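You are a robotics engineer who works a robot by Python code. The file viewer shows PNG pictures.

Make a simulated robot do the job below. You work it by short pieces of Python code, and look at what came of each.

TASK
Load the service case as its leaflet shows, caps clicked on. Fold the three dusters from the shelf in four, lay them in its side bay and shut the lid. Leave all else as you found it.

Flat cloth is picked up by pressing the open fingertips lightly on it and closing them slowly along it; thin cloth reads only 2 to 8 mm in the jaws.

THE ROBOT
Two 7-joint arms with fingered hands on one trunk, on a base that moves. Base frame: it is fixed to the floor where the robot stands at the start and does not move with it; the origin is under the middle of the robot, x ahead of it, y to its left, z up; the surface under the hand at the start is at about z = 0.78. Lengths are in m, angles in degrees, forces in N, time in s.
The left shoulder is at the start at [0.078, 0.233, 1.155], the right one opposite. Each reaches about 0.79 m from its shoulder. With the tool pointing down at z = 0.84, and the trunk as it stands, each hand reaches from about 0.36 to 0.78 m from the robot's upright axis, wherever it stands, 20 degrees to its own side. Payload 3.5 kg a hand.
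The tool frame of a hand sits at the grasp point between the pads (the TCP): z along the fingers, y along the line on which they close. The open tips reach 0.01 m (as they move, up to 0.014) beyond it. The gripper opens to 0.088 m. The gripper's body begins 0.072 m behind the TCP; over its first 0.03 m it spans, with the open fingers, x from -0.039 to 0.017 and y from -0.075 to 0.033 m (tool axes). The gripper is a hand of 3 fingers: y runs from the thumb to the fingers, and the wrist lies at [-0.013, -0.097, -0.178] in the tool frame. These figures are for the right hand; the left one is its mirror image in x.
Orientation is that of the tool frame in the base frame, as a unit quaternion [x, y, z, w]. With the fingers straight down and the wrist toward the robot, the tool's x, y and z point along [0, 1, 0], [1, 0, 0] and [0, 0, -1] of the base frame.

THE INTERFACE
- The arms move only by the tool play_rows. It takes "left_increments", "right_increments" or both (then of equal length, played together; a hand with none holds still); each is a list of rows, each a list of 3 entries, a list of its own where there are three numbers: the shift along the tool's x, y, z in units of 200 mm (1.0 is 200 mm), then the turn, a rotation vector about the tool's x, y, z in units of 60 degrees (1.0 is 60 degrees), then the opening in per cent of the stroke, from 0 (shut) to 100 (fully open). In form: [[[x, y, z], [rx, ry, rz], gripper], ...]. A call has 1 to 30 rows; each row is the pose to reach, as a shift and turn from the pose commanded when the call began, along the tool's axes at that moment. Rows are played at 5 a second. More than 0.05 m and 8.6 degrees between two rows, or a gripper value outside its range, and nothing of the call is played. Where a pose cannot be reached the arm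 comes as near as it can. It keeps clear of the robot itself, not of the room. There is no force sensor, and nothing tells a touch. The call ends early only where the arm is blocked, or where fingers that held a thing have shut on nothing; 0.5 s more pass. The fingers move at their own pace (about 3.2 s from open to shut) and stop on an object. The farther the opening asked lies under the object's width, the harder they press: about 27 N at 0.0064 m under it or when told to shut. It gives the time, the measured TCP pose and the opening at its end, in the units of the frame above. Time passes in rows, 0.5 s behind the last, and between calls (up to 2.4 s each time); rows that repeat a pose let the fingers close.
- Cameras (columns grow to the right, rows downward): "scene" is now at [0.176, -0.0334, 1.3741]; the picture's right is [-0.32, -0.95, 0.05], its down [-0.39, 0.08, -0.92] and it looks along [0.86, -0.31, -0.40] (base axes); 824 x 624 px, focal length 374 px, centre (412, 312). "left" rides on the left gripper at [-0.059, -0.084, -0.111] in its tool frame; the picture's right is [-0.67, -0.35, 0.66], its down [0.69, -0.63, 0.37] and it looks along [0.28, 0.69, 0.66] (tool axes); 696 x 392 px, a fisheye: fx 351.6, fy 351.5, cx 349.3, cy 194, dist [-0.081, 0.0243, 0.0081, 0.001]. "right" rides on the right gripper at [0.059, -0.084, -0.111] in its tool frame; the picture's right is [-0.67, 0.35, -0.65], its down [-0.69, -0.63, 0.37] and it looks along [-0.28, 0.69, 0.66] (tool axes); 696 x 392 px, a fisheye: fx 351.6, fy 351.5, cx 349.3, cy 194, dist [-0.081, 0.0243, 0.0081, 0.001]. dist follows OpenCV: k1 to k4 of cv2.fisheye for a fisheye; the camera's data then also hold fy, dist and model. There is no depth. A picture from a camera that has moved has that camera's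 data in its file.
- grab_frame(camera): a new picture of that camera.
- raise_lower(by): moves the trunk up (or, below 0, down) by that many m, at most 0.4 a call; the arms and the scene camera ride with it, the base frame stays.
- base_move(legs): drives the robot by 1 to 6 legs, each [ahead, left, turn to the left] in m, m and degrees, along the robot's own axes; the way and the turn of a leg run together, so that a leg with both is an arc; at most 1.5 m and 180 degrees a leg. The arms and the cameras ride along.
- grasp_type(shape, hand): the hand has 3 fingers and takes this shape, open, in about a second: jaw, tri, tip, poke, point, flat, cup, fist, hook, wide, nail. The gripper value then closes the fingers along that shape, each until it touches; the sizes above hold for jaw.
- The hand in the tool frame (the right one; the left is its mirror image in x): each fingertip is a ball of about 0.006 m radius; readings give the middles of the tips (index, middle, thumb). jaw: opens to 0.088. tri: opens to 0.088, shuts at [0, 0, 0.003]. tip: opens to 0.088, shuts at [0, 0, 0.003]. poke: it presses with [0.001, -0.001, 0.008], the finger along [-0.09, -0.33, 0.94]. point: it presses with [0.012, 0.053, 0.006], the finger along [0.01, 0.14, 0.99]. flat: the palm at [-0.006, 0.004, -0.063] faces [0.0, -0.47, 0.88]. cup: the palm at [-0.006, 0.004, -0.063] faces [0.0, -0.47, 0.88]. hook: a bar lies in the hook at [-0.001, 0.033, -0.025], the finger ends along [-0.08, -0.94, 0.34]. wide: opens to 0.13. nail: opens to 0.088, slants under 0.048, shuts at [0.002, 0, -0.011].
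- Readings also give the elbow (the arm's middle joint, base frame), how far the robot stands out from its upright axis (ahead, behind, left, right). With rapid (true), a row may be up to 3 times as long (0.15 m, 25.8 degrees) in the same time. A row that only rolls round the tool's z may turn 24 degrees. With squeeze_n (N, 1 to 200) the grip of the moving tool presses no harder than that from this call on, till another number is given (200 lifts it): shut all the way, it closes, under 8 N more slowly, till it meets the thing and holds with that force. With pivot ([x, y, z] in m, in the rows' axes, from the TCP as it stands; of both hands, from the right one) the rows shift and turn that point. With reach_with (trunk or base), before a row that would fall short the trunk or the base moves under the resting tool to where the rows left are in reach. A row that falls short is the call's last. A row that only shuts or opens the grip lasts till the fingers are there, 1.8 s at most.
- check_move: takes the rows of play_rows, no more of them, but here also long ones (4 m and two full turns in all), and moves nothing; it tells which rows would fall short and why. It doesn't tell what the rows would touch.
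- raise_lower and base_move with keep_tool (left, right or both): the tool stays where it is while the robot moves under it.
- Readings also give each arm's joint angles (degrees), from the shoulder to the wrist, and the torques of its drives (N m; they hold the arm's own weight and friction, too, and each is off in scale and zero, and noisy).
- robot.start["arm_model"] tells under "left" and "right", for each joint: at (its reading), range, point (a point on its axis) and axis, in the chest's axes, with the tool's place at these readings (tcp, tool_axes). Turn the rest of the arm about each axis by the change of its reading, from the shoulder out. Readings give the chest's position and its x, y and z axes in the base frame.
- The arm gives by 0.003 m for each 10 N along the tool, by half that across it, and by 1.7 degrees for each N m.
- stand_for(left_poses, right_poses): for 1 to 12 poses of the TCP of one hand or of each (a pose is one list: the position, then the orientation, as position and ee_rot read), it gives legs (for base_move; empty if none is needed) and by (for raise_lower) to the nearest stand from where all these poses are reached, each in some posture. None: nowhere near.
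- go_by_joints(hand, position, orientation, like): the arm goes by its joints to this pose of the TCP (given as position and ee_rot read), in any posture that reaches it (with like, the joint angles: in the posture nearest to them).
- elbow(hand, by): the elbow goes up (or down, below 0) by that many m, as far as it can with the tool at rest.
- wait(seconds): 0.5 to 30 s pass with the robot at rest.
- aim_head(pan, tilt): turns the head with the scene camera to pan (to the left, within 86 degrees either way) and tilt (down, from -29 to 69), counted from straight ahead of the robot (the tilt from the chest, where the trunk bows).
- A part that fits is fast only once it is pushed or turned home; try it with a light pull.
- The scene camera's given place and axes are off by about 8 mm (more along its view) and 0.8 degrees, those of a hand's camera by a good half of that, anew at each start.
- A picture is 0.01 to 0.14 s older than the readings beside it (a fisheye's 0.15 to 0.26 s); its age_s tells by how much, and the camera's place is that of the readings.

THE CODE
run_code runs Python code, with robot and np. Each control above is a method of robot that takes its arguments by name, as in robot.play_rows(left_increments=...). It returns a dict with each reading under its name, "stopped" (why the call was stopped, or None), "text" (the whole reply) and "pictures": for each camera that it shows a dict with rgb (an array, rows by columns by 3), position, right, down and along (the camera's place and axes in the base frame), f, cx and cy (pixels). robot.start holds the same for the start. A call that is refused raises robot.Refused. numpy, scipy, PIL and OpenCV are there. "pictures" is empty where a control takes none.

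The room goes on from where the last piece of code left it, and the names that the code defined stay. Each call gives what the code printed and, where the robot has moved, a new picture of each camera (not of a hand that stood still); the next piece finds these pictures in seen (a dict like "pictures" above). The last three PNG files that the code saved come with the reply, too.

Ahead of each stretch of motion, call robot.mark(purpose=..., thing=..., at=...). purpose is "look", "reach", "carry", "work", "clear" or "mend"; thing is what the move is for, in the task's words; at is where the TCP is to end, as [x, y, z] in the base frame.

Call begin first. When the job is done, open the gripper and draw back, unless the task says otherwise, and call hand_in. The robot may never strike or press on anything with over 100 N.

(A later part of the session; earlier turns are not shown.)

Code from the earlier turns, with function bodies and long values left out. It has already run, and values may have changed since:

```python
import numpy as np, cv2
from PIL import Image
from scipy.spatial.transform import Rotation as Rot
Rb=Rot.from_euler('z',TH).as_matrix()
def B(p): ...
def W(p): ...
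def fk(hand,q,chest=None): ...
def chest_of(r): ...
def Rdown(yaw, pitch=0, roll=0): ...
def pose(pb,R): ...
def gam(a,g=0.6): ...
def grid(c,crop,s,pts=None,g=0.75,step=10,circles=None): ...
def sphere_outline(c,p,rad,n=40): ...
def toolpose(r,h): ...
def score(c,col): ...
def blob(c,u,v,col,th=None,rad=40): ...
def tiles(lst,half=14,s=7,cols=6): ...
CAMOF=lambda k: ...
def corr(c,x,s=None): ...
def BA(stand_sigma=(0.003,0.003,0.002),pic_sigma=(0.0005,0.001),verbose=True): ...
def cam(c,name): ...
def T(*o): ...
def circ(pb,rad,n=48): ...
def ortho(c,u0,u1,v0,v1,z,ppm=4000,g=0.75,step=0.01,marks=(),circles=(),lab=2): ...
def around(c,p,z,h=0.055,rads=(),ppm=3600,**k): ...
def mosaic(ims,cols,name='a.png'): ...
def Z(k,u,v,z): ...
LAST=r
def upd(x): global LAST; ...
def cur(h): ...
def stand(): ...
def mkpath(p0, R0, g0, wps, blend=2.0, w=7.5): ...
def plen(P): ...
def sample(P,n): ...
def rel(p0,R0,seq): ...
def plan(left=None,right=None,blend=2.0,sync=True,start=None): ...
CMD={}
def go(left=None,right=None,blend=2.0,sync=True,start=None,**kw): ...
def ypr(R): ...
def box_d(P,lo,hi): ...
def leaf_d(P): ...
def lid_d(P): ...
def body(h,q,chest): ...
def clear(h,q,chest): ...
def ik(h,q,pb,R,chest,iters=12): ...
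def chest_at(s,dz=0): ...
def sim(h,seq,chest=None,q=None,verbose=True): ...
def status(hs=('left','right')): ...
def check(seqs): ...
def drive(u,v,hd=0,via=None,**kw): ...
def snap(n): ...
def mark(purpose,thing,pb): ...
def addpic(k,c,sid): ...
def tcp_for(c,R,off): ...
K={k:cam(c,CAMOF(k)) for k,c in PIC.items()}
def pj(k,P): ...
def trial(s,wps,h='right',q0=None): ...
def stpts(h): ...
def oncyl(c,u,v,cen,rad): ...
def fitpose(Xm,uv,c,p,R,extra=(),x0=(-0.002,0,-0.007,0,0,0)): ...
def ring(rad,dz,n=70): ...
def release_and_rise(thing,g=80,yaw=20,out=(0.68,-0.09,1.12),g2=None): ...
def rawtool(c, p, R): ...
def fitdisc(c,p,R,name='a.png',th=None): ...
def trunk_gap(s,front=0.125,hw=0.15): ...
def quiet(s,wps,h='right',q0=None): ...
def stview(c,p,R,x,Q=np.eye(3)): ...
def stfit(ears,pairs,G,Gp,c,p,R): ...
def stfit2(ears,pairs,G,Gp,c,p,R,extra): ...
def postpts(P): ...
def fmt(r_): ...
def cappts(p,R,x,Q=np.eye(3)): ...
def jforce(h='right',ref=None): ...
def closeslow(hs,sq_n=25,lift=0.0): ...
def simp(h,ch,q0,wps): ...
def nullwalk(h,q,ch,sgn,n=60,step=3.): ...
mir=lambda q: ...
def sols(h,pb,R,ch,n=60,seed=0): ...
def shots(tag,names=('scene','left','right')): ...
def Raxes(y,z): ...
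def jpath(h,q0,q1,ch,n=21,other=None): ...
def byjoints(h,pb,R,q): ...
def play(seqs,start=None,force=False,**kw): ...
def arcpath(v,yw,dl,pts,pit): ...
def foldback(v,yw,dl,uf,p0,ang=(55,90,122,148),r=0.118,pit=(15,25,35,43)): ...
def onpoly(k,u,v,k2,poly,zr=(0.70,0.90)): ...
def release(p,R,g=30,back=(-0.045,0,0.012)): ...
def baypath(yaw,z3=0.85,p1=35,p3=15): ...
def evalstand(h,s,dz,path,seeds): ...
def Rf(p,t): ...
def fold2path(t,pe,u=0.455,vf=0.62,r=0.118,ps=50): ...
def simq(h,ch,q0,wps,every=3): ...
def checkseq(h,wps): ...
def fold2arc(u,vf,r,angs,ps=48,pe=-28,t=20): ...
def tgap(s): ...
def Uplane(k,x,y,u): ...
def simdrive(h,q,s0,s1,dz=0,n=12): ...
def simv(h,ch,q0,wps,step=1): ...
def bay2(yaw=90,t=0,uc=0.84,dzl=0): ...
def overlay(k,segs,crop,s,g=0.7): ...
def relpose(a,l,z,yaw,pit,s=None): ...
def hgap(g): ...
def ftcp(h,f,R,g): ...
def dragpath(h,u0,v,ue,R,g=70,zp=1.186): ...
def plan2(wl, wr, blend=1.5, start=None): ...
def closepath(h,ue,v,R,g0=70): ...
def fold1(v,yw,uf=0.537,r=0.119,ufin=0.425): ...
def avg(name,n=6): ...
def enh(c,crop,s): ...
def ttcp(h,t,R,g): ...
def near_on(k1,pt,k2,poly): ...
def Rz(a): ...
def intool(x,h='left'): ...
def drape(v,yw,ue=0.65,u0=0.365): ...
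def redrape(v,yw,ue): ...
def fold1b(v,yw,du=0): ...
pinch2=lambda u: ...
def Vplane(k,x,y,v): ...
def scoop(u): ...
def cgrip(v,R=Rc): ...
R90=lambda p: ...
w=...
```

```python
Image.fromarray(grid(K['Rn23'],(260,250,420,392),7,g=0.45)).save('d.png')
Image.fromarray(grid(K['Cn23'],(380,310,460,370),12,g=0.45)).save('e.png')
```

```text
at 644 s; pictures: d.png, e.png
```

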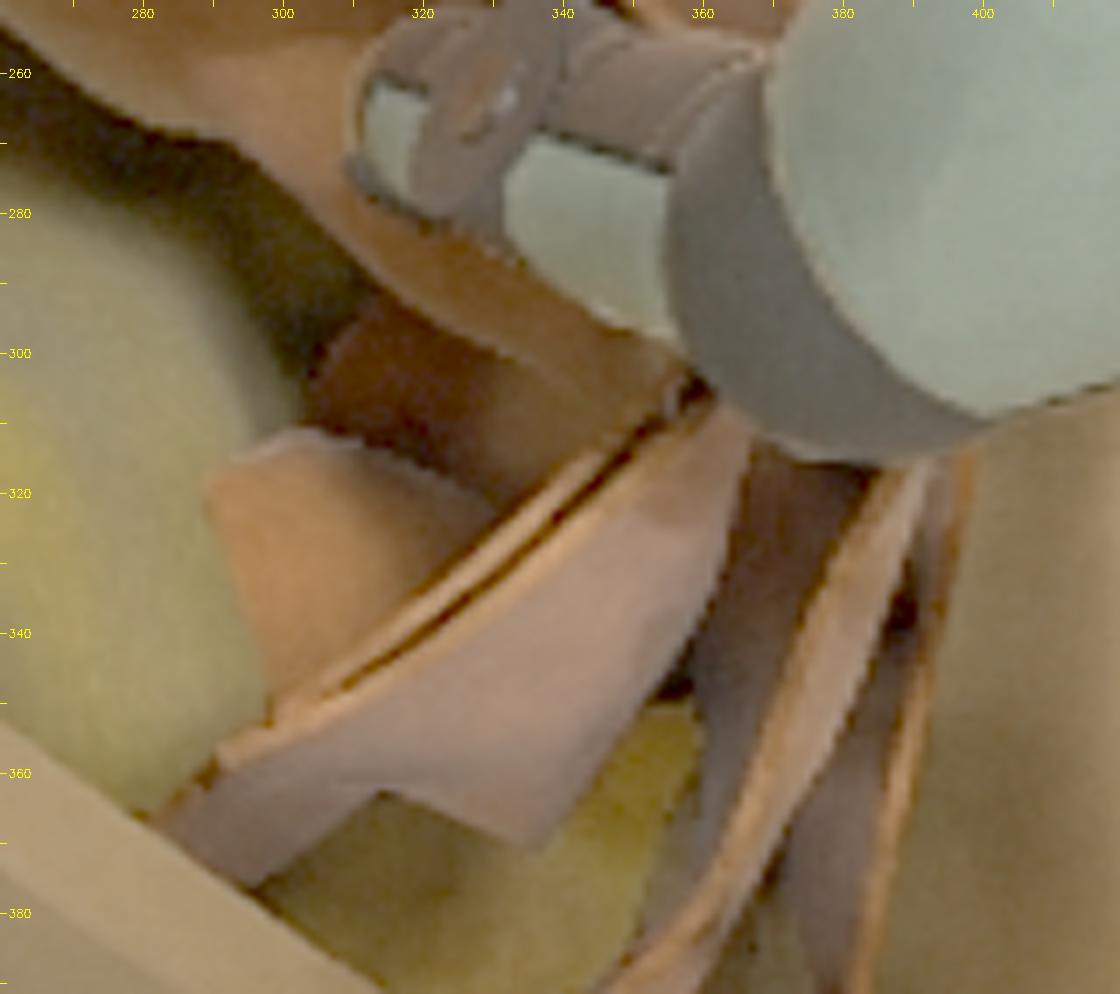

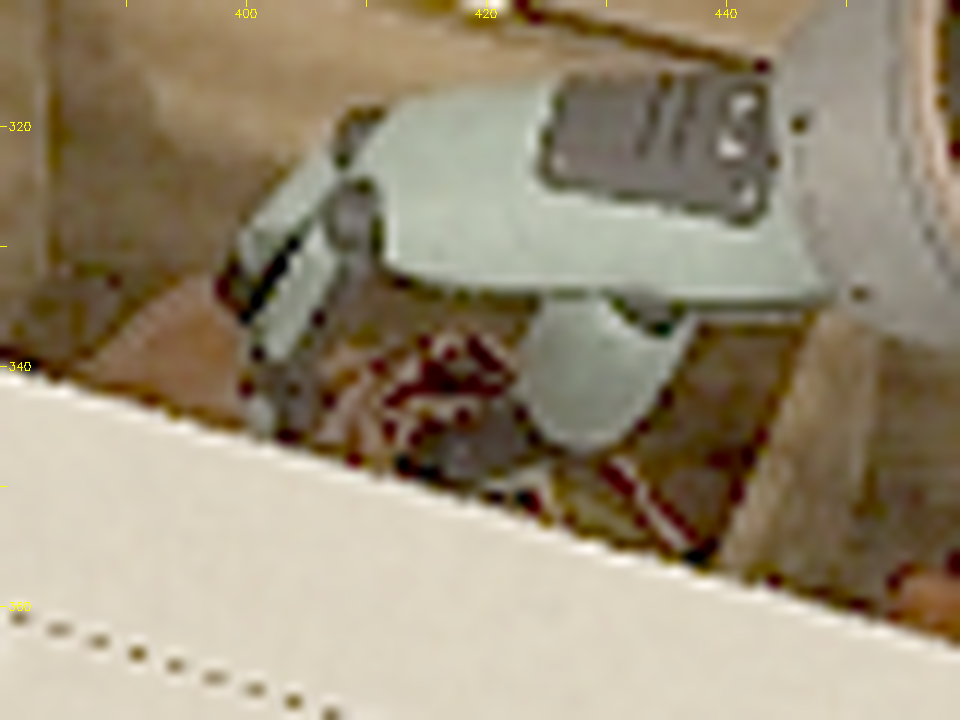

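```python
ch=chest_of(LAST);qr=LAST['right_joint angles']
tcp,Rt,pts,ax=fk('right',qr,ch);print('J7 axis in tool',np.round(Rt.T@ax[6],3),'pt',np.round(Rt.T@(pts[6]-tcp),3))
atool=np.array([0.013,0.097,0.178]);atool/=np.linalg.norm(atool)
Rup=lambda p,yw=88:Rdown(yw-180,-p)
R0=R90(26);p0=(0.835,0.15,0.985)
lift=[((0.83,0.175,0.92),R90(24),0,0.012),(p0,R0,0,0.014)]
q0,t=simp('right',ch,qr,lift);print(t)
for sg in (1,-1):
    w=[(p0,R0@Rot.from_rotvec(atool*np.radians(sg*a)).as_matrix(),0,0.02) for a in (45,90,135)]+[((0.84,0.15,0.98),Rup(80),0,0.02)]
    print(sg,'x at 90',np.round((Rb.T@w[1][1])[:,0],2))
    q,t=simp('right',ch,q0,w);print('  ',t)
    for pp,z in [(66,0.90),(60,0.885),(70,0.895)]:
        print('     ',pp,z,simp('right',ch,q,[((0.845,0.17,z),Rup(pp),0,0.012)])[1])
```

```text
J7 axis in tool [0.    0.602 0.799] pt [-0.013 -0.064 -0.134]
err 0.0002 ext 0.537 dq 2 margin J4 58 leaf 0.067 lid 0.056 shelf 0.052 table 0.132 case 0.032 q [ 53  84 -72  78 -12  30  82] elb [ 0.68 -0.23  1.22]
1 x at 90 [0.02 0.63 0.78]
   err 0.3003 ext 0.496 dq 10 margin J3 0 leaf 0.094 lid 0.080 shelf -0.012 table 0.212 case 0.112 q [ 117   74 -147   95   67   27  172] elb [ 0.66 -0.14  1.36]
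      66 0.9 err 0.3382 ext 0.465 dq 1 margin J3 0 leaf 0.048 lid 0.191 shelf 0.028 table 0.233 case 0.133 q [ 109   58 -147   87   73   24  172] elb [ 0.65 -0.05  1.33]
      60 0.885 err 0.3808 ext 0.457 dq 1 margin J3 0 leaf 0.022 lid 0.192 shelf 0.028 table 0.238 case 0.140 q [ 112   55 -147   90   75   20  172] elb [ 0.64 -0.04  1.34]
      70 0.895 err 0.2969 ext 0.479 dq 1 margin J3 0 leaf 0.051 lid 0.168 shelf 0.023 table 0.204 case 0.104 q [ 104   58 -147   83   72   28  172] elb [ 0.66 -0.06  1.31]
-1 x at 90 [-0.02 -0.53 -0.85]
   err 0.0001 ext 0.495 dq 7 margin J4 61 leaf 0.097 lid 0.049 shelf 0.046 table 0.200 case 0.100 q [ 44  84 -57  83 -70  39 -53] elb [ 0.68 -0.24  1.2 ]
      66 0.9 err 0.0002 ext 0.515 dq 2 margin J4 61 leaf 0.077 lid 0.047 shelf 0.042 table 0.144 case 0.044 q [ 54  72 -69  70 -84  48 -47] elb [ 0.69 -0.18  1.17]
      60 0.885 err 0.0002 ext 0.524 dq 3 margin J4 61 leaf 0.073 lid 0.044 shelf 0.038 table 0.137 case 0.037 q [ 57  69 -73  66 -89  53 -46] elb [ 0.69 -0.16  1.17]
      70 0.895 err 0.0001 ext 0.515 dq 2 margin J4 61 leaf 0.072 lid 0.044 shelf 0.046 table 0.134 case 0.034 q [ 50  71 -66  70 -80  44 -50] elb [ 0.68 -0.18  1.16]
at 644 s; pictures: none, as the robot has not moved
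```

```python
R0=R90(26)
rl=lambda a:R0@Rot.from_rotvec(atool*np.radians(-a)).as_matrix()
w=[((0.825,0.175,0.92),R90(24),0,0.012),((0.82,0.155,0.985),R0,0,0.016),((0.812,0.15,0.995),rl(45),0,0.02),((0.808,0.15,1.0),rl(90),0,0.02),((0.82,0.15,0.995),rl(135),0,0.02),((0.835,0.15,0.985),Rup(80),0,0.02)]
print(simp('right',chest_of(LAST),LAST['right_joint angles'],w)[1]);checkseq('right',w)
mark('mend','folded orange duster',w[-1][0])
x=go(right=w,blend=2,start={'right':CMD['right']})
status()
shots('n24',('scene','right'))
Image.fromarray(grid(K['Cn24'],(350,240,540,380),5,g=0.6)).save('d.png')
Image.fromarray(grid(K['Rn24'],(100,60,520,392),3,g=0.6)).save('e.png')
```

```text
err 0.0002 ext 0.537 dq 6 margin J4 57 leaf 0.067 lid 0.056 shelf 0.044 table 0.132 case 0.032 q [ 43  84 -56  85 -71  39 -50] elb [ 0.68 -0.24  1.2 ]
every row is in reach
t 651.4 stand [ 0.1626 -0.0701 55.5   ] travel [-0.292, 0.162] out [0.58, 0.26, 0.45, 0.58]
left [0.2964 0.4767 1.03  ] ypr [50.4 35.   0.1] gap 0.0317 elbow [-0.0636  0.2683  0.971 ] q [19.9, 30.7, -14.3, 126.0, 24.5, -75.9, 54.2]
   tips [[-0.0051, 0.0221, 0.0032], [0.0087, 0.0211, 0.0028], [0.0003, -0.0227, 0.0024]] {'leaf': 0.335, 'lid': 0.683, 'shelf': 0.573, 'table': 0.305, 'case': 0.495}
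right [0.8349 0.1498 0.9845] ypr [-90.8 -79.8   1.4] gap 0.0035 elbow [ 0.679  -0.2455  1.207 ] q [42.6, 85.0, -55.4, 86.4, -72.3, 38.1, -49.0]
   tips [[0.0055, 0.0082, 0.0028], [-0.0086, 0.0065, 0.0023], [0.0021, -0.0044, 0.0006]] {'leaf': 0.109, 'lid': 0.08, 'shelf': 0.046, 'table': 0.213, 'case': 0.113}
at 652 s; pictures: scene, right, d.png, e.png
```

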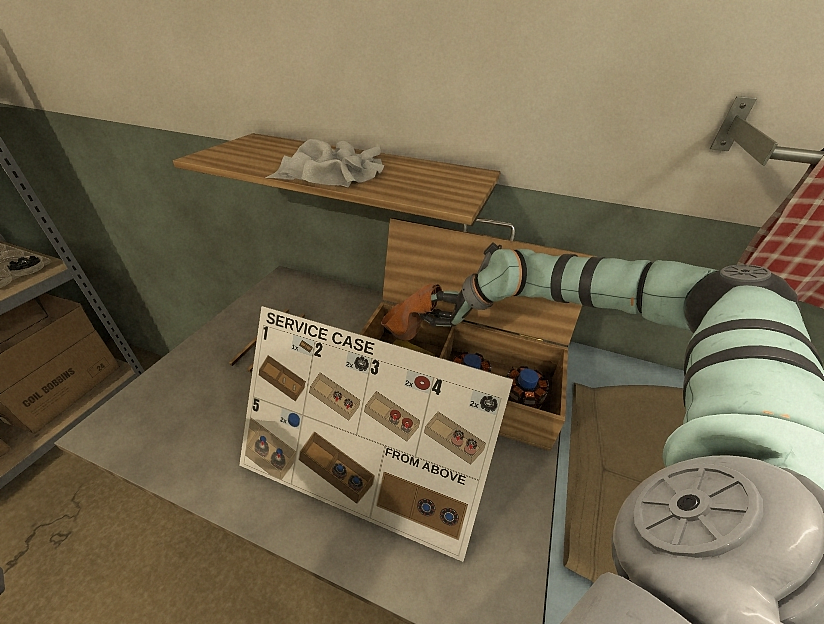

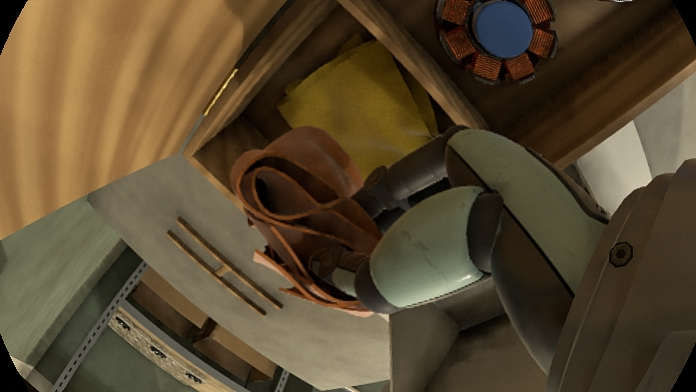

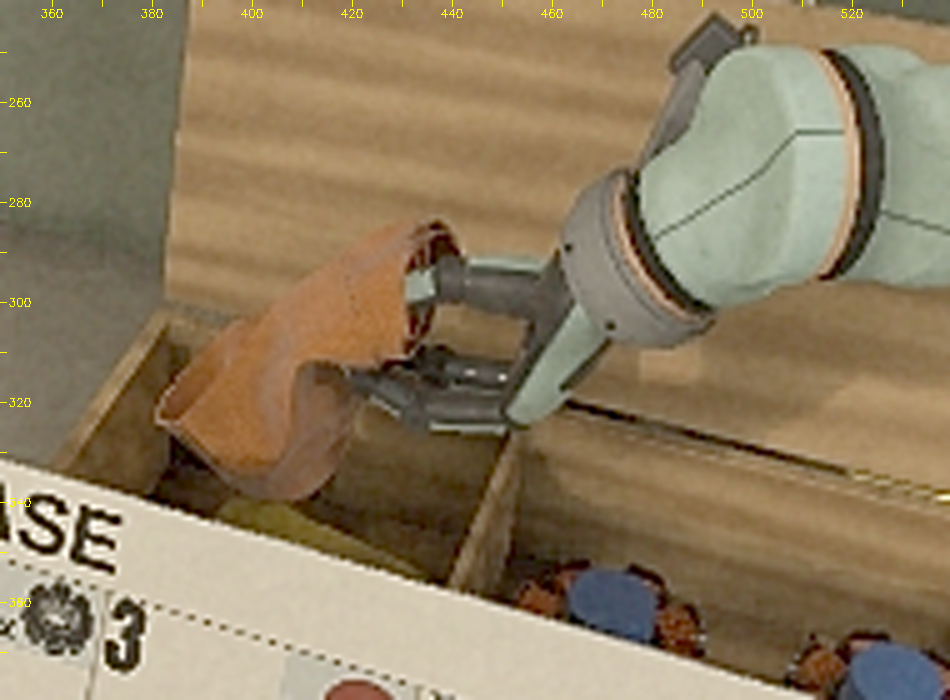

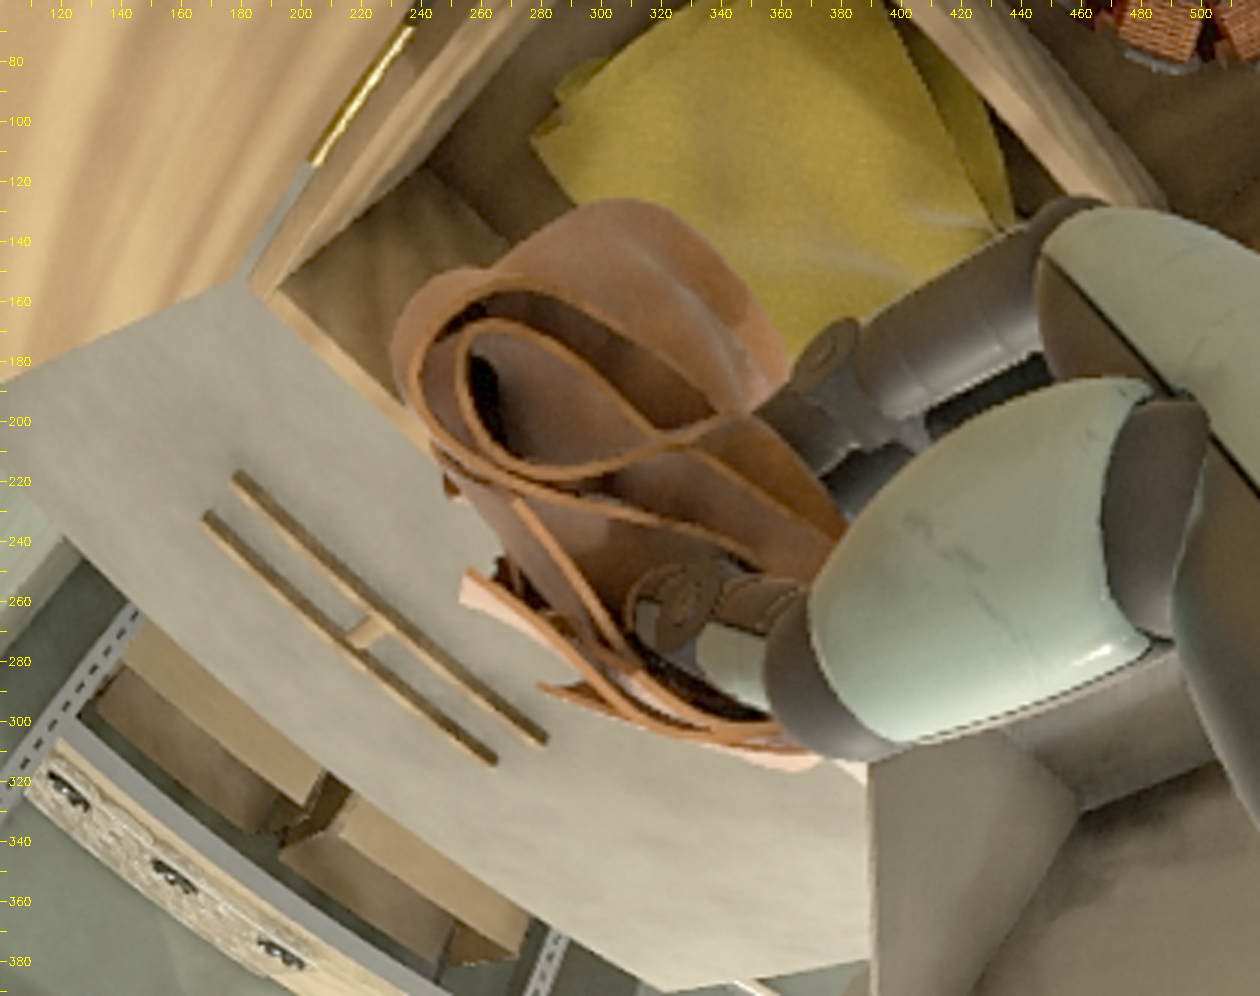

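```python
Ru=Rup(78)
ru=lambda a,R=Ru:R@Rot.from_rotvec(atool*np.radians(-a)).as_matrix()
w=[((0.838,0.15,0.99),ru(45),0,0.02),((0.842,0.15,0.99),ru(88),0,0.02)]
print(simp('right',chest_of(LAST),LAST['right_joint angles'],w)[1]);checkseq('right',w)
print(np.round(Rb.T@ru(88),2))
x=go(right=w,blend=1,start={'right':CMD['right']})
status()
shots('n25',('scene','right'))
Image.fromarray(grid(K['Cn25'],(350,240,540,380),5,g=0.6)).save('d.png')
Image.fromarray(grid(K['Rn25'],(100,60,520,392),3,g=0.6)).save('e.png')
```

```text
err 0.0001 ext 0.477 dq 7 margin J7 51 leaf 0.109 lid 0.082 shelf 0.011 table 0.213 case 0.113 q [  44   84  -55   83  -87   32 -121] elb [ 0.68 -0.24  1.2 ]
every row is in reach
[[ 0.06  0.91 -0.4 ]
 [ 0.69  0.25  0.68]
 [ 0.72 -0.32 -0.62]]
t 654.6 stand [ 0.1626 -0.0701 55.5   ] travel [-0.292, 0.162] out [0.59, 0.26, 0.45, 0.58]
left [0.2964 0.4766 1.0301] ypr [50.4 35.   0.1] gap 0.0317 elbow [-0.0636  0.2683  0.971 ] q [19.9, 30.7, -14.3, 126.0, 24.5, -75.9, 54.2]
   tips [[-0.0051, 0.0221, 0.0032], [0.0087, 0.0211, 0.0028], [0.0003, -0.0227, 0.0024]] {'leaf': 0.335, 'lid': 0.683, 'shelf': 0.573, 'table': 0.305, 'case': 0.495}
right [0.8423 0.1502 0.9897] ypr [ 15.  -18.4  49.1] gap 0.0035 elbow [ 0.6796 -0.2404  1.207 ] q [43.6, 84.4, -54.1, 84.5, -87.9, 31.1, -120.0]
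   tips [[0.0044, 0.0081, 0.0022], [-0.0086, 0.0065, 0.0023], [0.0021, -0.0044, 0.0006]] {'leaf': 0.117, 'lid': 0.091, 'shelf': 0.026, 'table': 0.234, 'case': 0.134}
at 655 s; pictures: scene, right, d.png, e.png
```

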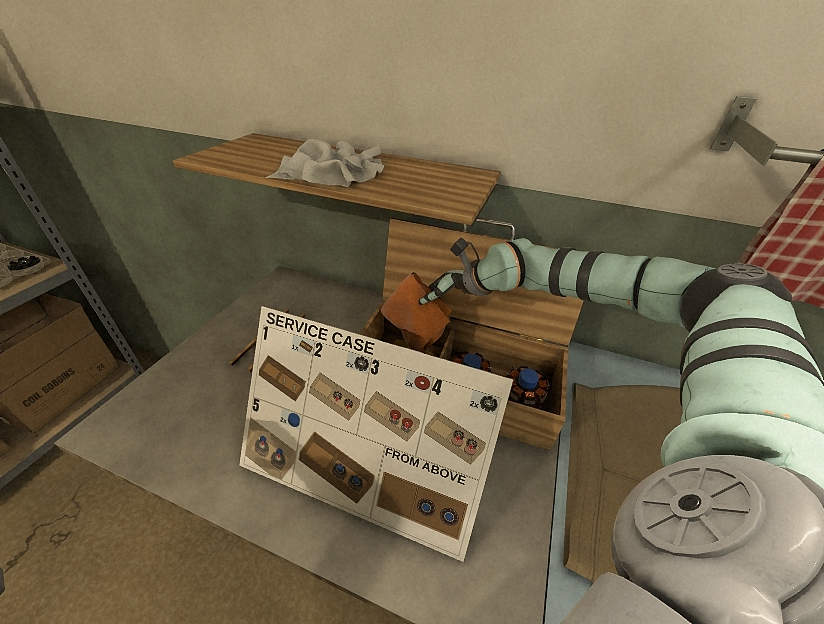

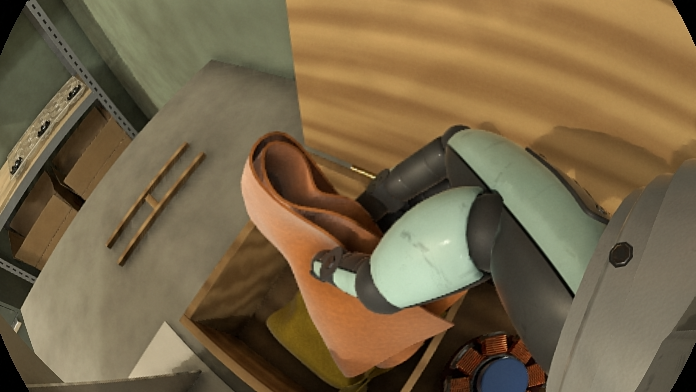

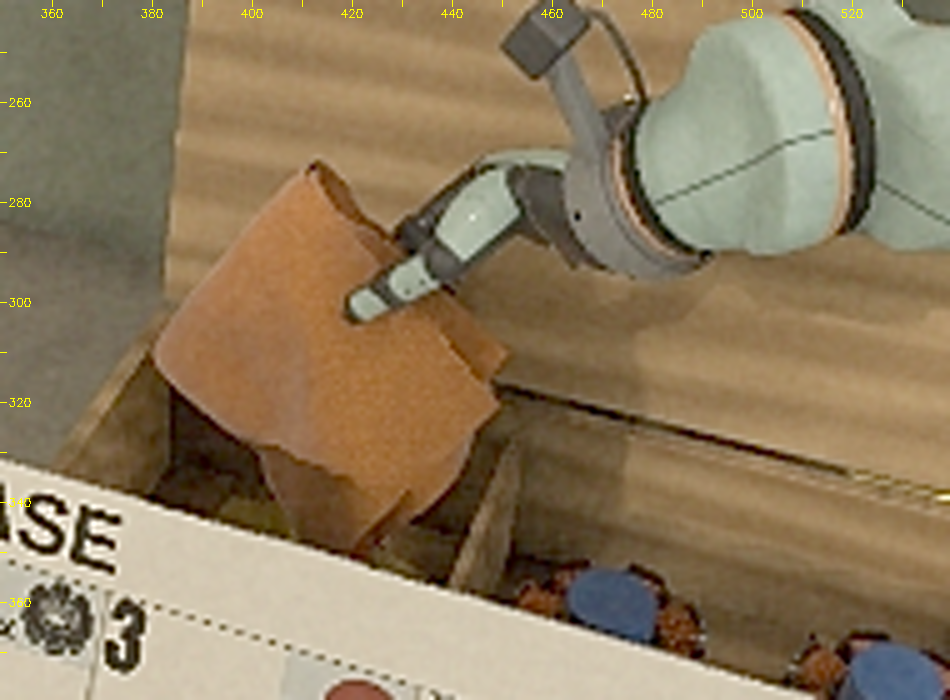

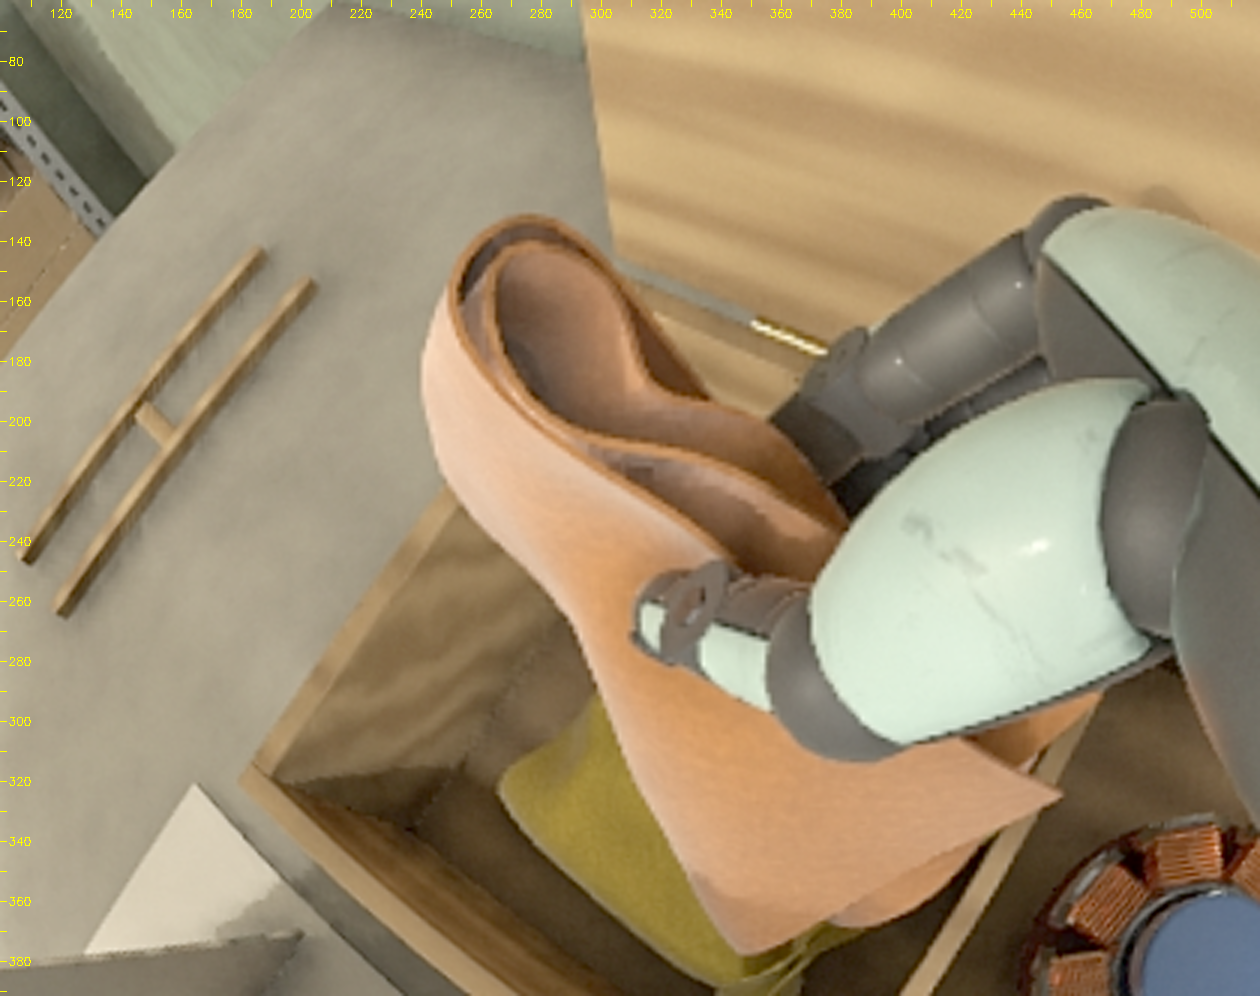

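```python
C=[]
for nm,a,b in [('fold near',(413,272),(272,132)),('fold far',(381,311),(246,215)),('open far',(419,351),(350,377)),('open near',(449,320),(453,324)),('open near2',(451,310),(470,288))]:
    p,e=T(('Cn25',*a),('Rn25',*b));C.append(intool(p,'right'));print(nm,p,e,C[-1])
C=np.array(C)
HP=np.array([[0,0.045,-0.04],[-0.02,0.045,-0.05],[-0.03,0.033,-0.072],[0.017,0.033,-0.072],[-0.039,0.033,-0.10],[0.017,0.033,-0.10],[-0.01,0.025,-0.02]])
for p,R in [((0.85,0.165,0.93),ru(45,Rup(72))),((0.85,0.165,0.90),ru(20,Rup(68))),((0.85,0.165,0.885),ru(10,Rup(62)))]:
    M=Rb.T@R;print(p,'\n',np.round(p+C@M.T,3),'\n hand',np.round(p+HP@M.T,3).tolist())
```

```text
fold near [0.8639 0.1816 1.0368] [0.001 0.001] [ 0.0569  0.0127 -0.0166]
fold far [0.8488 0.247  0.9312] [0.001 0.001] [0.0257 0.0482 0.0993]
open far [0.7944 0.1344 0.8986] [0.0043 0.0043] [-0.0792 -0.019   0.0648]
open near [0.8475 0.0929 0.9547] [0.0025 0.0025] [-0.0646  0.0018 -0.0191]
open near2 [0.8639 0.0942 0.9683] [0.0028 0.0028] [-0.053   0.0128 -0.0331]
(0.85, 0.165, 0.93) 
 [[0.904 0.177 0.955]
 [0.87  0.253 0.861]
 [0.762 0.184 0.878]
 [0.81  0.116 0.907]
 [0.829 0.108 0.91 ]] 
 hand [[0.89, 0.123, 0.914], [0.878, 0.104, 0.909], [0.87, 0.083, 0.923], [0.904, 0.106, 0.945], [0.871, 0.055, 0.931], [0.912, 0.083, 0.958], [0.864, 0.138, 0.915]]
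(0.85, 0.165, 0.9) 
 [[0.91  0.159 0.908]
 [0.876 0.243 0.822]
 [0.761 0.212 0.873]
 [0.792 0.132 0.892]
 [0.808 0.118 0.891]] 
 hand [[0.868, 0.113, 0.877], [0.85, 0.099, 0.877], [0.84, 0.081, 0.894], [0.885, 0.092, 0.904], [0.835, 0.054, 0.904], [0.889, 0.067, 0.916], [0.85, 0.136, 0.884]]
(0.85, 0.165, 0.885) 
 [[0.909 0.151 0.887]
 [0.877 0.232 0.797]
 [0.766 0.222 0.863]
 [0.787 0.14  0.887]
 [0.801 0.124 0.885]] 
 hand [[0.858, 0.109, 0.865], [0.839, 0.098, 0.868], [0.829, 0.083, 0.888], [0.875, 0.088, 0.893], [0.821, 0.058, 0.901], [0.876, 0.064, 0.906], [0.845, 0.135, 0.872]]
at 655 s; pictures: none, as the robot has not moved
```

```python
w=[((0.848,0.160,0.95),ru(50,Rup(74,84)),0,0.010),((0.853,0.172,0.908),ru(18,Rup(64,80)),0,0.010),((0.853,0.175,0.876),ru(3,Rup(53,77)),0,0.009),((0.853,0.173,0.858),Rup(45,76),0,0.008)]
print(simp('right',chest_of(LAST),LAST['right_joint angles'],w)[1]);checkseq('right',w)
q=LAST['right_joint angles']
for k in w:
    q,t=simp('right',chest_of(LAST),q,[k]);print(t)
    print('   ',np.round(np.array(k[0])+HP@(Rb.T@k[1]).T,3).tolist())
```

```text
err 0.0001 ext 0.550 dq 8 margin J4 51 leaf 0.052 lid 0.036 shelf 0.025 table 0.124 case 0.024 q [  62   58  -74   53 -106   72  -35] elb [ 0.68 -0.1   1.16]
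every row is in reach
err 0.0002 ext 0.488 dq 8 margin J7 54 leaf 0.095 lid 0.082 shelf 0.025 table 0.188 case 0.088 q [ 47  79 -59  80 -95  38 -79] elb [ 0.68 -0.22  1.19]
    [[0.888, 0.118, 0.935], [0.877, 0.1, 0.929], [0.868, 0.078, 0.942], [0.9, 0.101, 0.967], [0.869, 0.05, 0.95], [0.908, 0.077, 0.979], [0.863, 0.134, 0.935]]
err 0.0001 ext 0.510 dq 7 margin J5 63 leaf 0.076 lid 0.062 shelf 0.035 table 0.155 case 0.055 q [  52   71  -64   72 -101   51  -47] elb [ 0.69 -0.18  1.17]
    [[0.861, 0.116, 0.888], [0.842, 0.105, 0.889], [0.829, 0.091, 0.908], [0.875, 0.095, 0.916], [0.82, 0.065, 0.92], [0.875, 0.07, 0.929], [0.848, 0.142, 0.894]]
err 0.0001 ext 0.532 dq 4 margin J5 59 leaf 0.062 lid 0.044 shelf 0.037 table 0.135 case 0.035 q [  58   64  -69   62 -105   63  -34] elb [ 0.68 -0.13  1.16]
    [[0.843, 0.117, 0.864], [0.821, 0.113, 0.87], [0.809, 0.104, 0.893], [0.856, 0.096, 0.894], [0.796, 0.084, 0.909], [0.851, 0.074, 0.911], [0.838, 0.146, 0.868]]
err 0.0001 ext 0.551 dq 3 margin J4 51 leaf 0.052 lid 0.036 shelf 0.047 table 0.124 case 0.024 q [  62   58  -74   53 -106   72  -35] elb [ 0.68 -0.1   1.16]
    [[0.838, 0.115, 0.854], [0.817, 0.113, 0.862], [0.806, 0.108, 0.886], [0.852, 0.097, 0.886], [0.792, 0.091, 0.905], [0.847, 0.078, 0.905], [0.836, 0.145, 0.854]]
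at 656 s; pictures: scene
```

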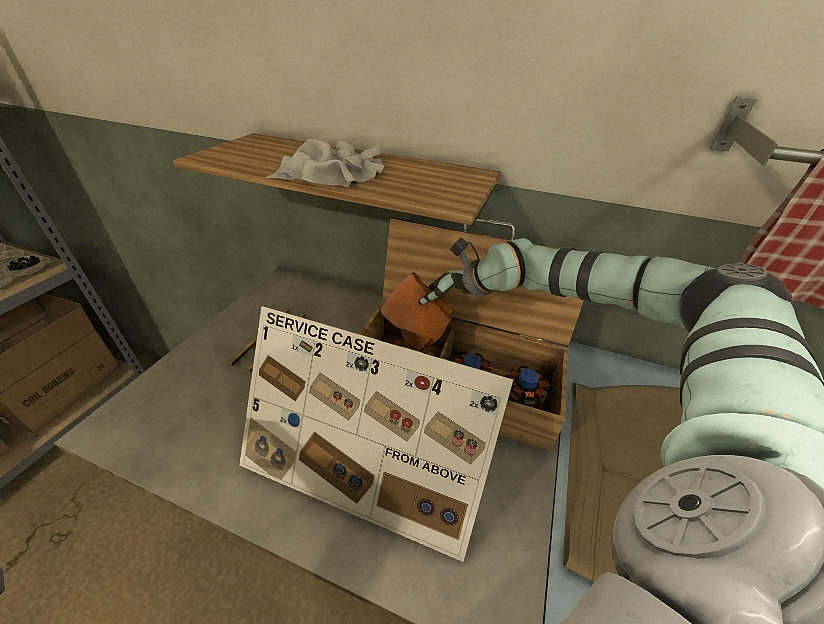

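```python
mark('carry','folded orange duster',w[-1][0])
x=go(right=w,blend=1.5,start={'right':CMD['right']})
status()
shots('n26',('scene','right'))
Image.fromarray(grid(K['Cn26'],(350,260,540,380),5,g=0.6)).save('d.png')
Image.fromarray(grid(K['Rn26'],(100,20,560,392),3,g=0.55)).save('e.png')
```

```text
t 659.9 stand [ 0.1626 -0.0701 55.5   ] travel [-0.292, 0.162] out [0.61, 0.26, 0.45, 0.51]
left [0.2962 0.4768 1.03  ] ypr [50.4 35.   0.1] gap 0.0317 elbow [-0.0645  0.2673  0.972 ] q [19.7, 30.7, -14.4, 125.9, 24.2, -75.5, 54.2]
   tips [[-0.0051, 0.0221, 0.0032], [0.0087, 0.0211, 0.0028], [0.0003, -0.0227, 0.0024]] {'leaf': 0.335, 'lid': 0.683, 'shelf': 0.573, 'table': 0.306, 'case': 0.496}
right [0.8528 0.1731 0.8577] ypr [-103.6  -44.8    0.2] gap 0.0035 elbow [ 0.6771 -0.1031  1.161 ] q [62.0, 58.9, -74.9, 54.8, -105.2, 70.7, -33.9]
   tips [[0.0044, 0.0081, 0.0022], [-0.0086, 0.0065, 0.0023], [0.0021, -0.0044, 0.0006]] {'leaf': 0.056, 'lid': 0.038, 'shelf': 0.051, 'table': 0.127, 'case': 0.027}
at 660 s; pictures: scene, right, d.png, e.png
```

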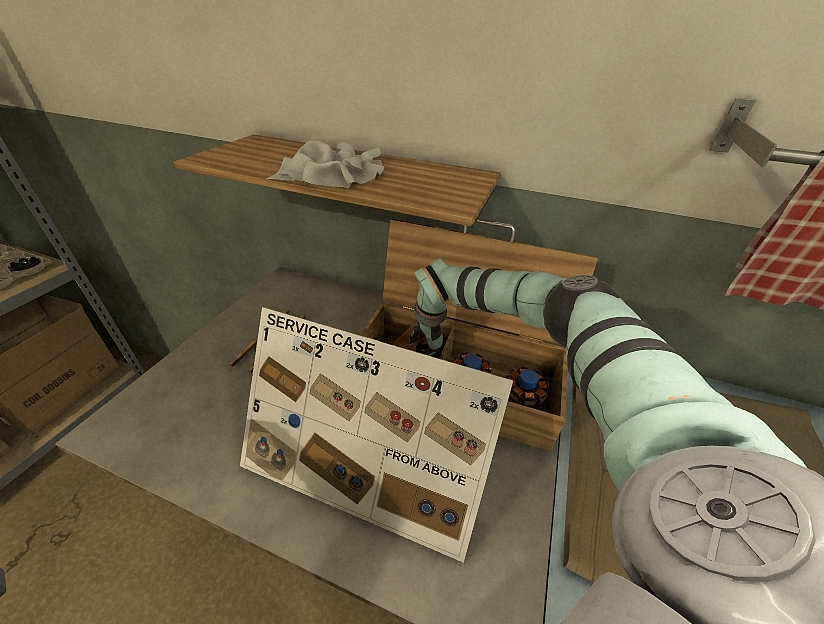

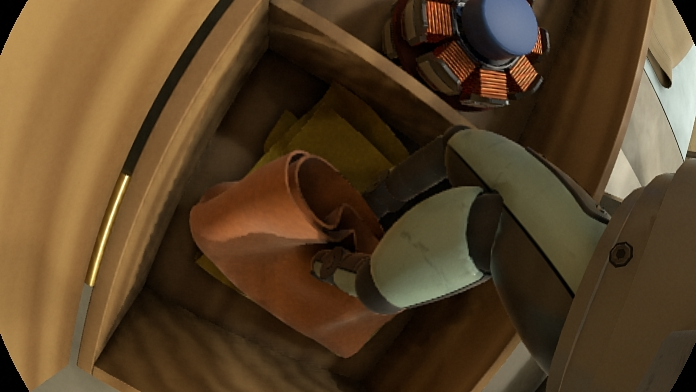

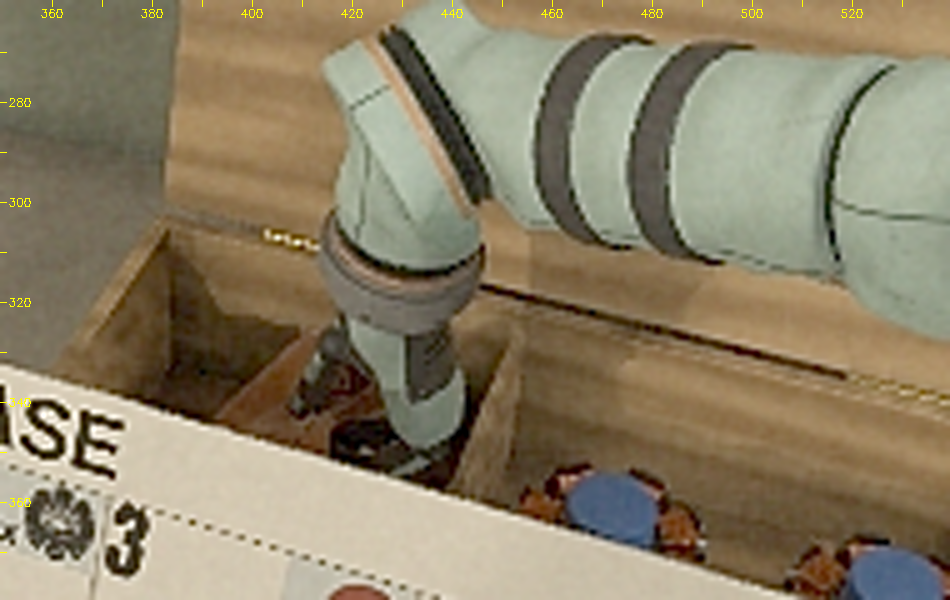

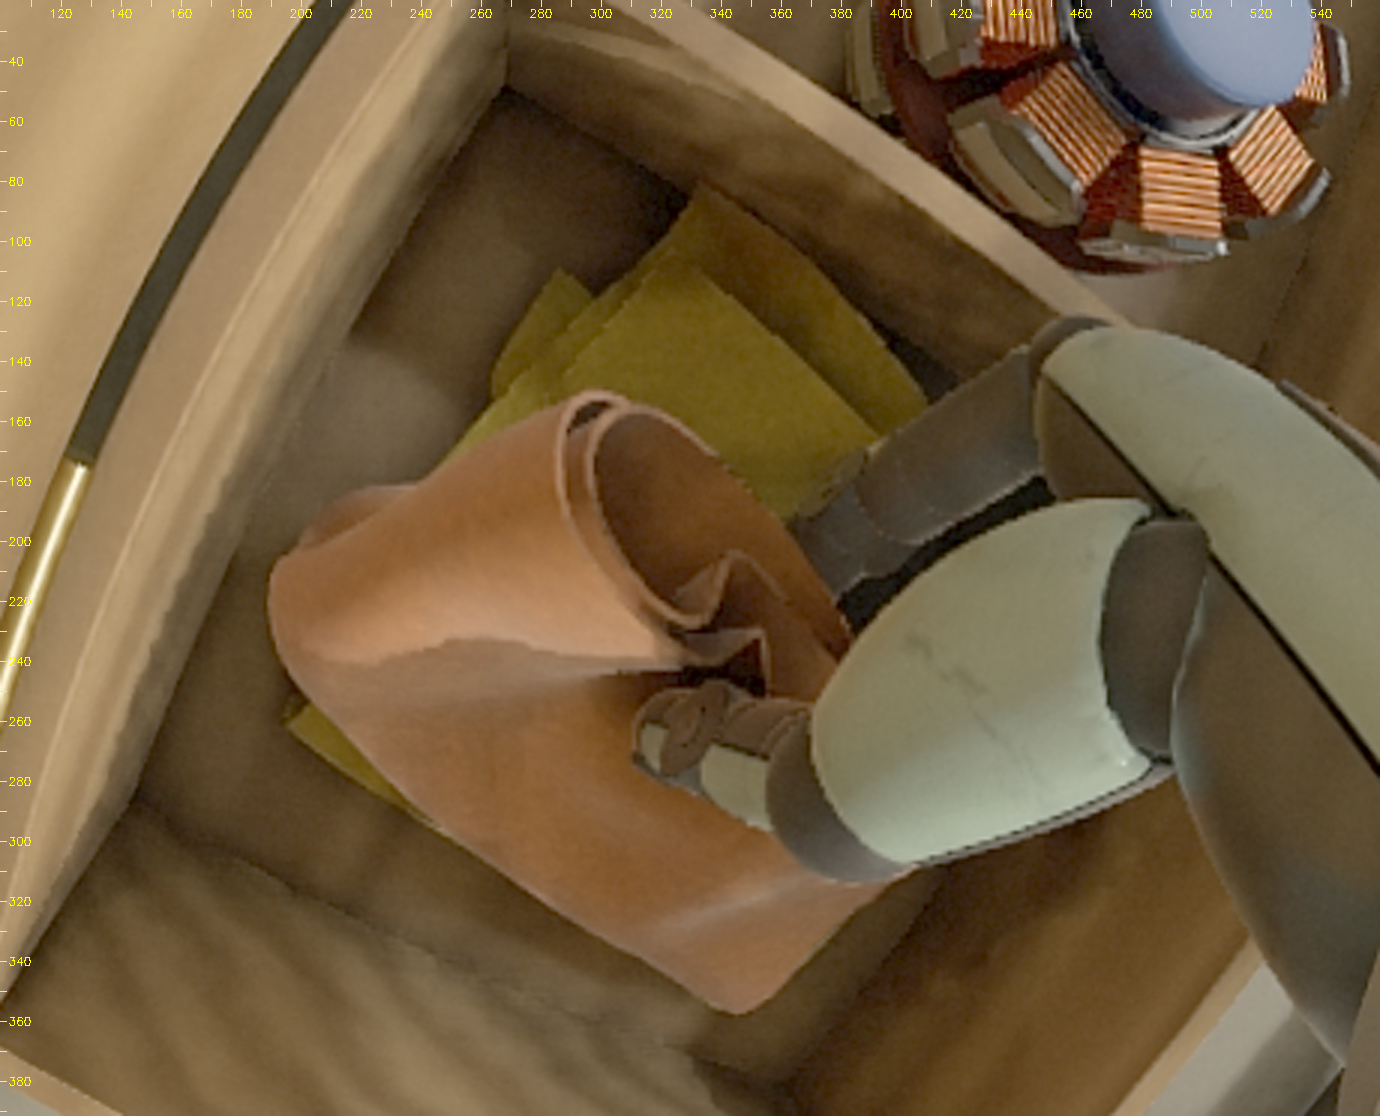

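```python
print([np.round(Z('Rn26',*px,0.815),3) for px in [(345,357),(250,300),(190,220),(404,310)]])
p,R=CMD['right'];y=(Rb.T@R)[:,1]
w=[(p-y*0.005,R,14,0.01,2),(p-y*0.011,R,30,0.01,3),(p-y*0.011+[0,-0.004,0.018],Rup(42,76),34,0.007),((0.848,0.172,0.912),Rup(50,76),36,0.008),((0.838,0.15,0.945),Rup(62,76),36,0.012)]
q=LAST['right_joint angles']
for k in w:
    q,t=simp('right',chest_of(LAST),q,[k]);print(np.round(k[0],3),t)
```

```text
[array([0.793, 0.239, 0.815]), array([0.867, 0.228, 0.815]), array([0.918, 0.202, 0.815]), array([0.778, 0.191, 0.815])]
[0.854 0.176 0.862] err 0.0001 ext 0.553 dq 1 margin J4 50 leaf 0.055 lid 0.036 shelf 0.050 table 0.127 case 0.027 q [  63   58  -75   52 -105   71  -35] elb [ 0.68 -0.1   1.16]
[0.855 0.181 0.866] err 0.0000 ext 0.554 dq 0 margin J4 49 leaf 0.055 lid 0.036 shelf 0.046 table 0.128 case 0.028 q [  63   57  -75   51 -105   72  -36] elb [ 0.67 -0.09  1.16]
[0.855 0.177 0.884] err 0.0001 ext 0.554 dq 2 margin J4 49 leaf 0.058 lid 0.037 shelf 0.025 table 0.134 case 0.034 q [  66   58  -77   52 -106   77  -37] elb [ 0.68 -0.09  1.17]
[0.848 0.172 0.912] err 0.0001 ext 0.551 dq 4 margin J4 51 leaf 0.071 lid 0.042 shelf 0.010 table 0.154 case 0.054 q [  63   67  -72   67 -105   69  -29] elb [ 0.69 -0.14  1.19]
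[0.838 0.15  0.945] err 0.0001 ext 0.518 dq 5 margin J5 59 leaf 0.087 lid 0.061 shelf 0.008 table 0.176 case 0.076 q [  54   79  -65   84 -102   54  -20] elb [ 0.69 -0.2   1.2 ]
at 660 s; pictures: none, as the robot has not moved
```

```python
p1=p+[0,0.012,-0.003]
w=[(p1,R,0,0.007),(p1-y*0.004,R,14,0.01,2),(p1-y*0.009,R,30,0.01,3),((0.852,0.178,0.878),Rup(45,76),34,0.007),((0.846,0.168,0.895),Rup(52,76),36,0.008)]
print(simp('right',chest_of(LAST),LAST['right_joint angles'],w)[1])
mark('clear','folded orange duster',w[-1][0])
x=go(right=w,blend=0.8,start={'right':CMD['right']})
status()
shots('n27',('scene','right'))
Image.fromarray(grid(K['Rn27'],(100,20,560,392),3,g=0.55)).save('e.png')
```

```text
err 0.0002 ext 0.560 dq 5 margin J4 46 leaf 0.048 lid 0.035 shelf 0.029 table 0.123 case 0.023 q [  59   67  -71   68 -105   65  -27] elb [ 0.69 -0.14  1.18]
t 663.2 stand [ 0.1626 -0.0701 55.5   ] travel [-0.292, 0.162] out [0.61, 0.26, 0.45, 0.54]
left [0.2964 0.477  1.0299] ypr [50.4 35.   0.1] gap 0.0317 elbow [-0.0645  0.2673  0.972 ] q [19.7, 30.7, -14.4, 125.9, 24.2, -75.5, 54.1]
   tips [[-0.0051, 0.0221, 0.0032], [0.0087, 0.0211, 0.0028], [0.0003, -0.0227, 0.0024]] {'leaf': 0.335, 'lid': 0.683, 'shelf': 0.573, 'table': 0.305, 'case': 0.496}
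right [0.8459 0.1682 0.8952] ypr [-103.9  -52.     0.1] gap 0.0321 elbow [ 0.6863 -0.1484  1.181 ] q [59.3, 68.2, -71.1, 69.7, -105.0, 64.4, -26.0]
   tips [[0.0045, 0.0212, 0.0033], [-0.0098, 0.0221, 0.0039], [0.0002, -0.0217, 0.0021]] {'leaf': 0.077, 'lid': 0.059, 'shelf': 0.028, 'table': 0.157, 'case': 0.057}
at 663 s; pictures: scene, right, e.png
```

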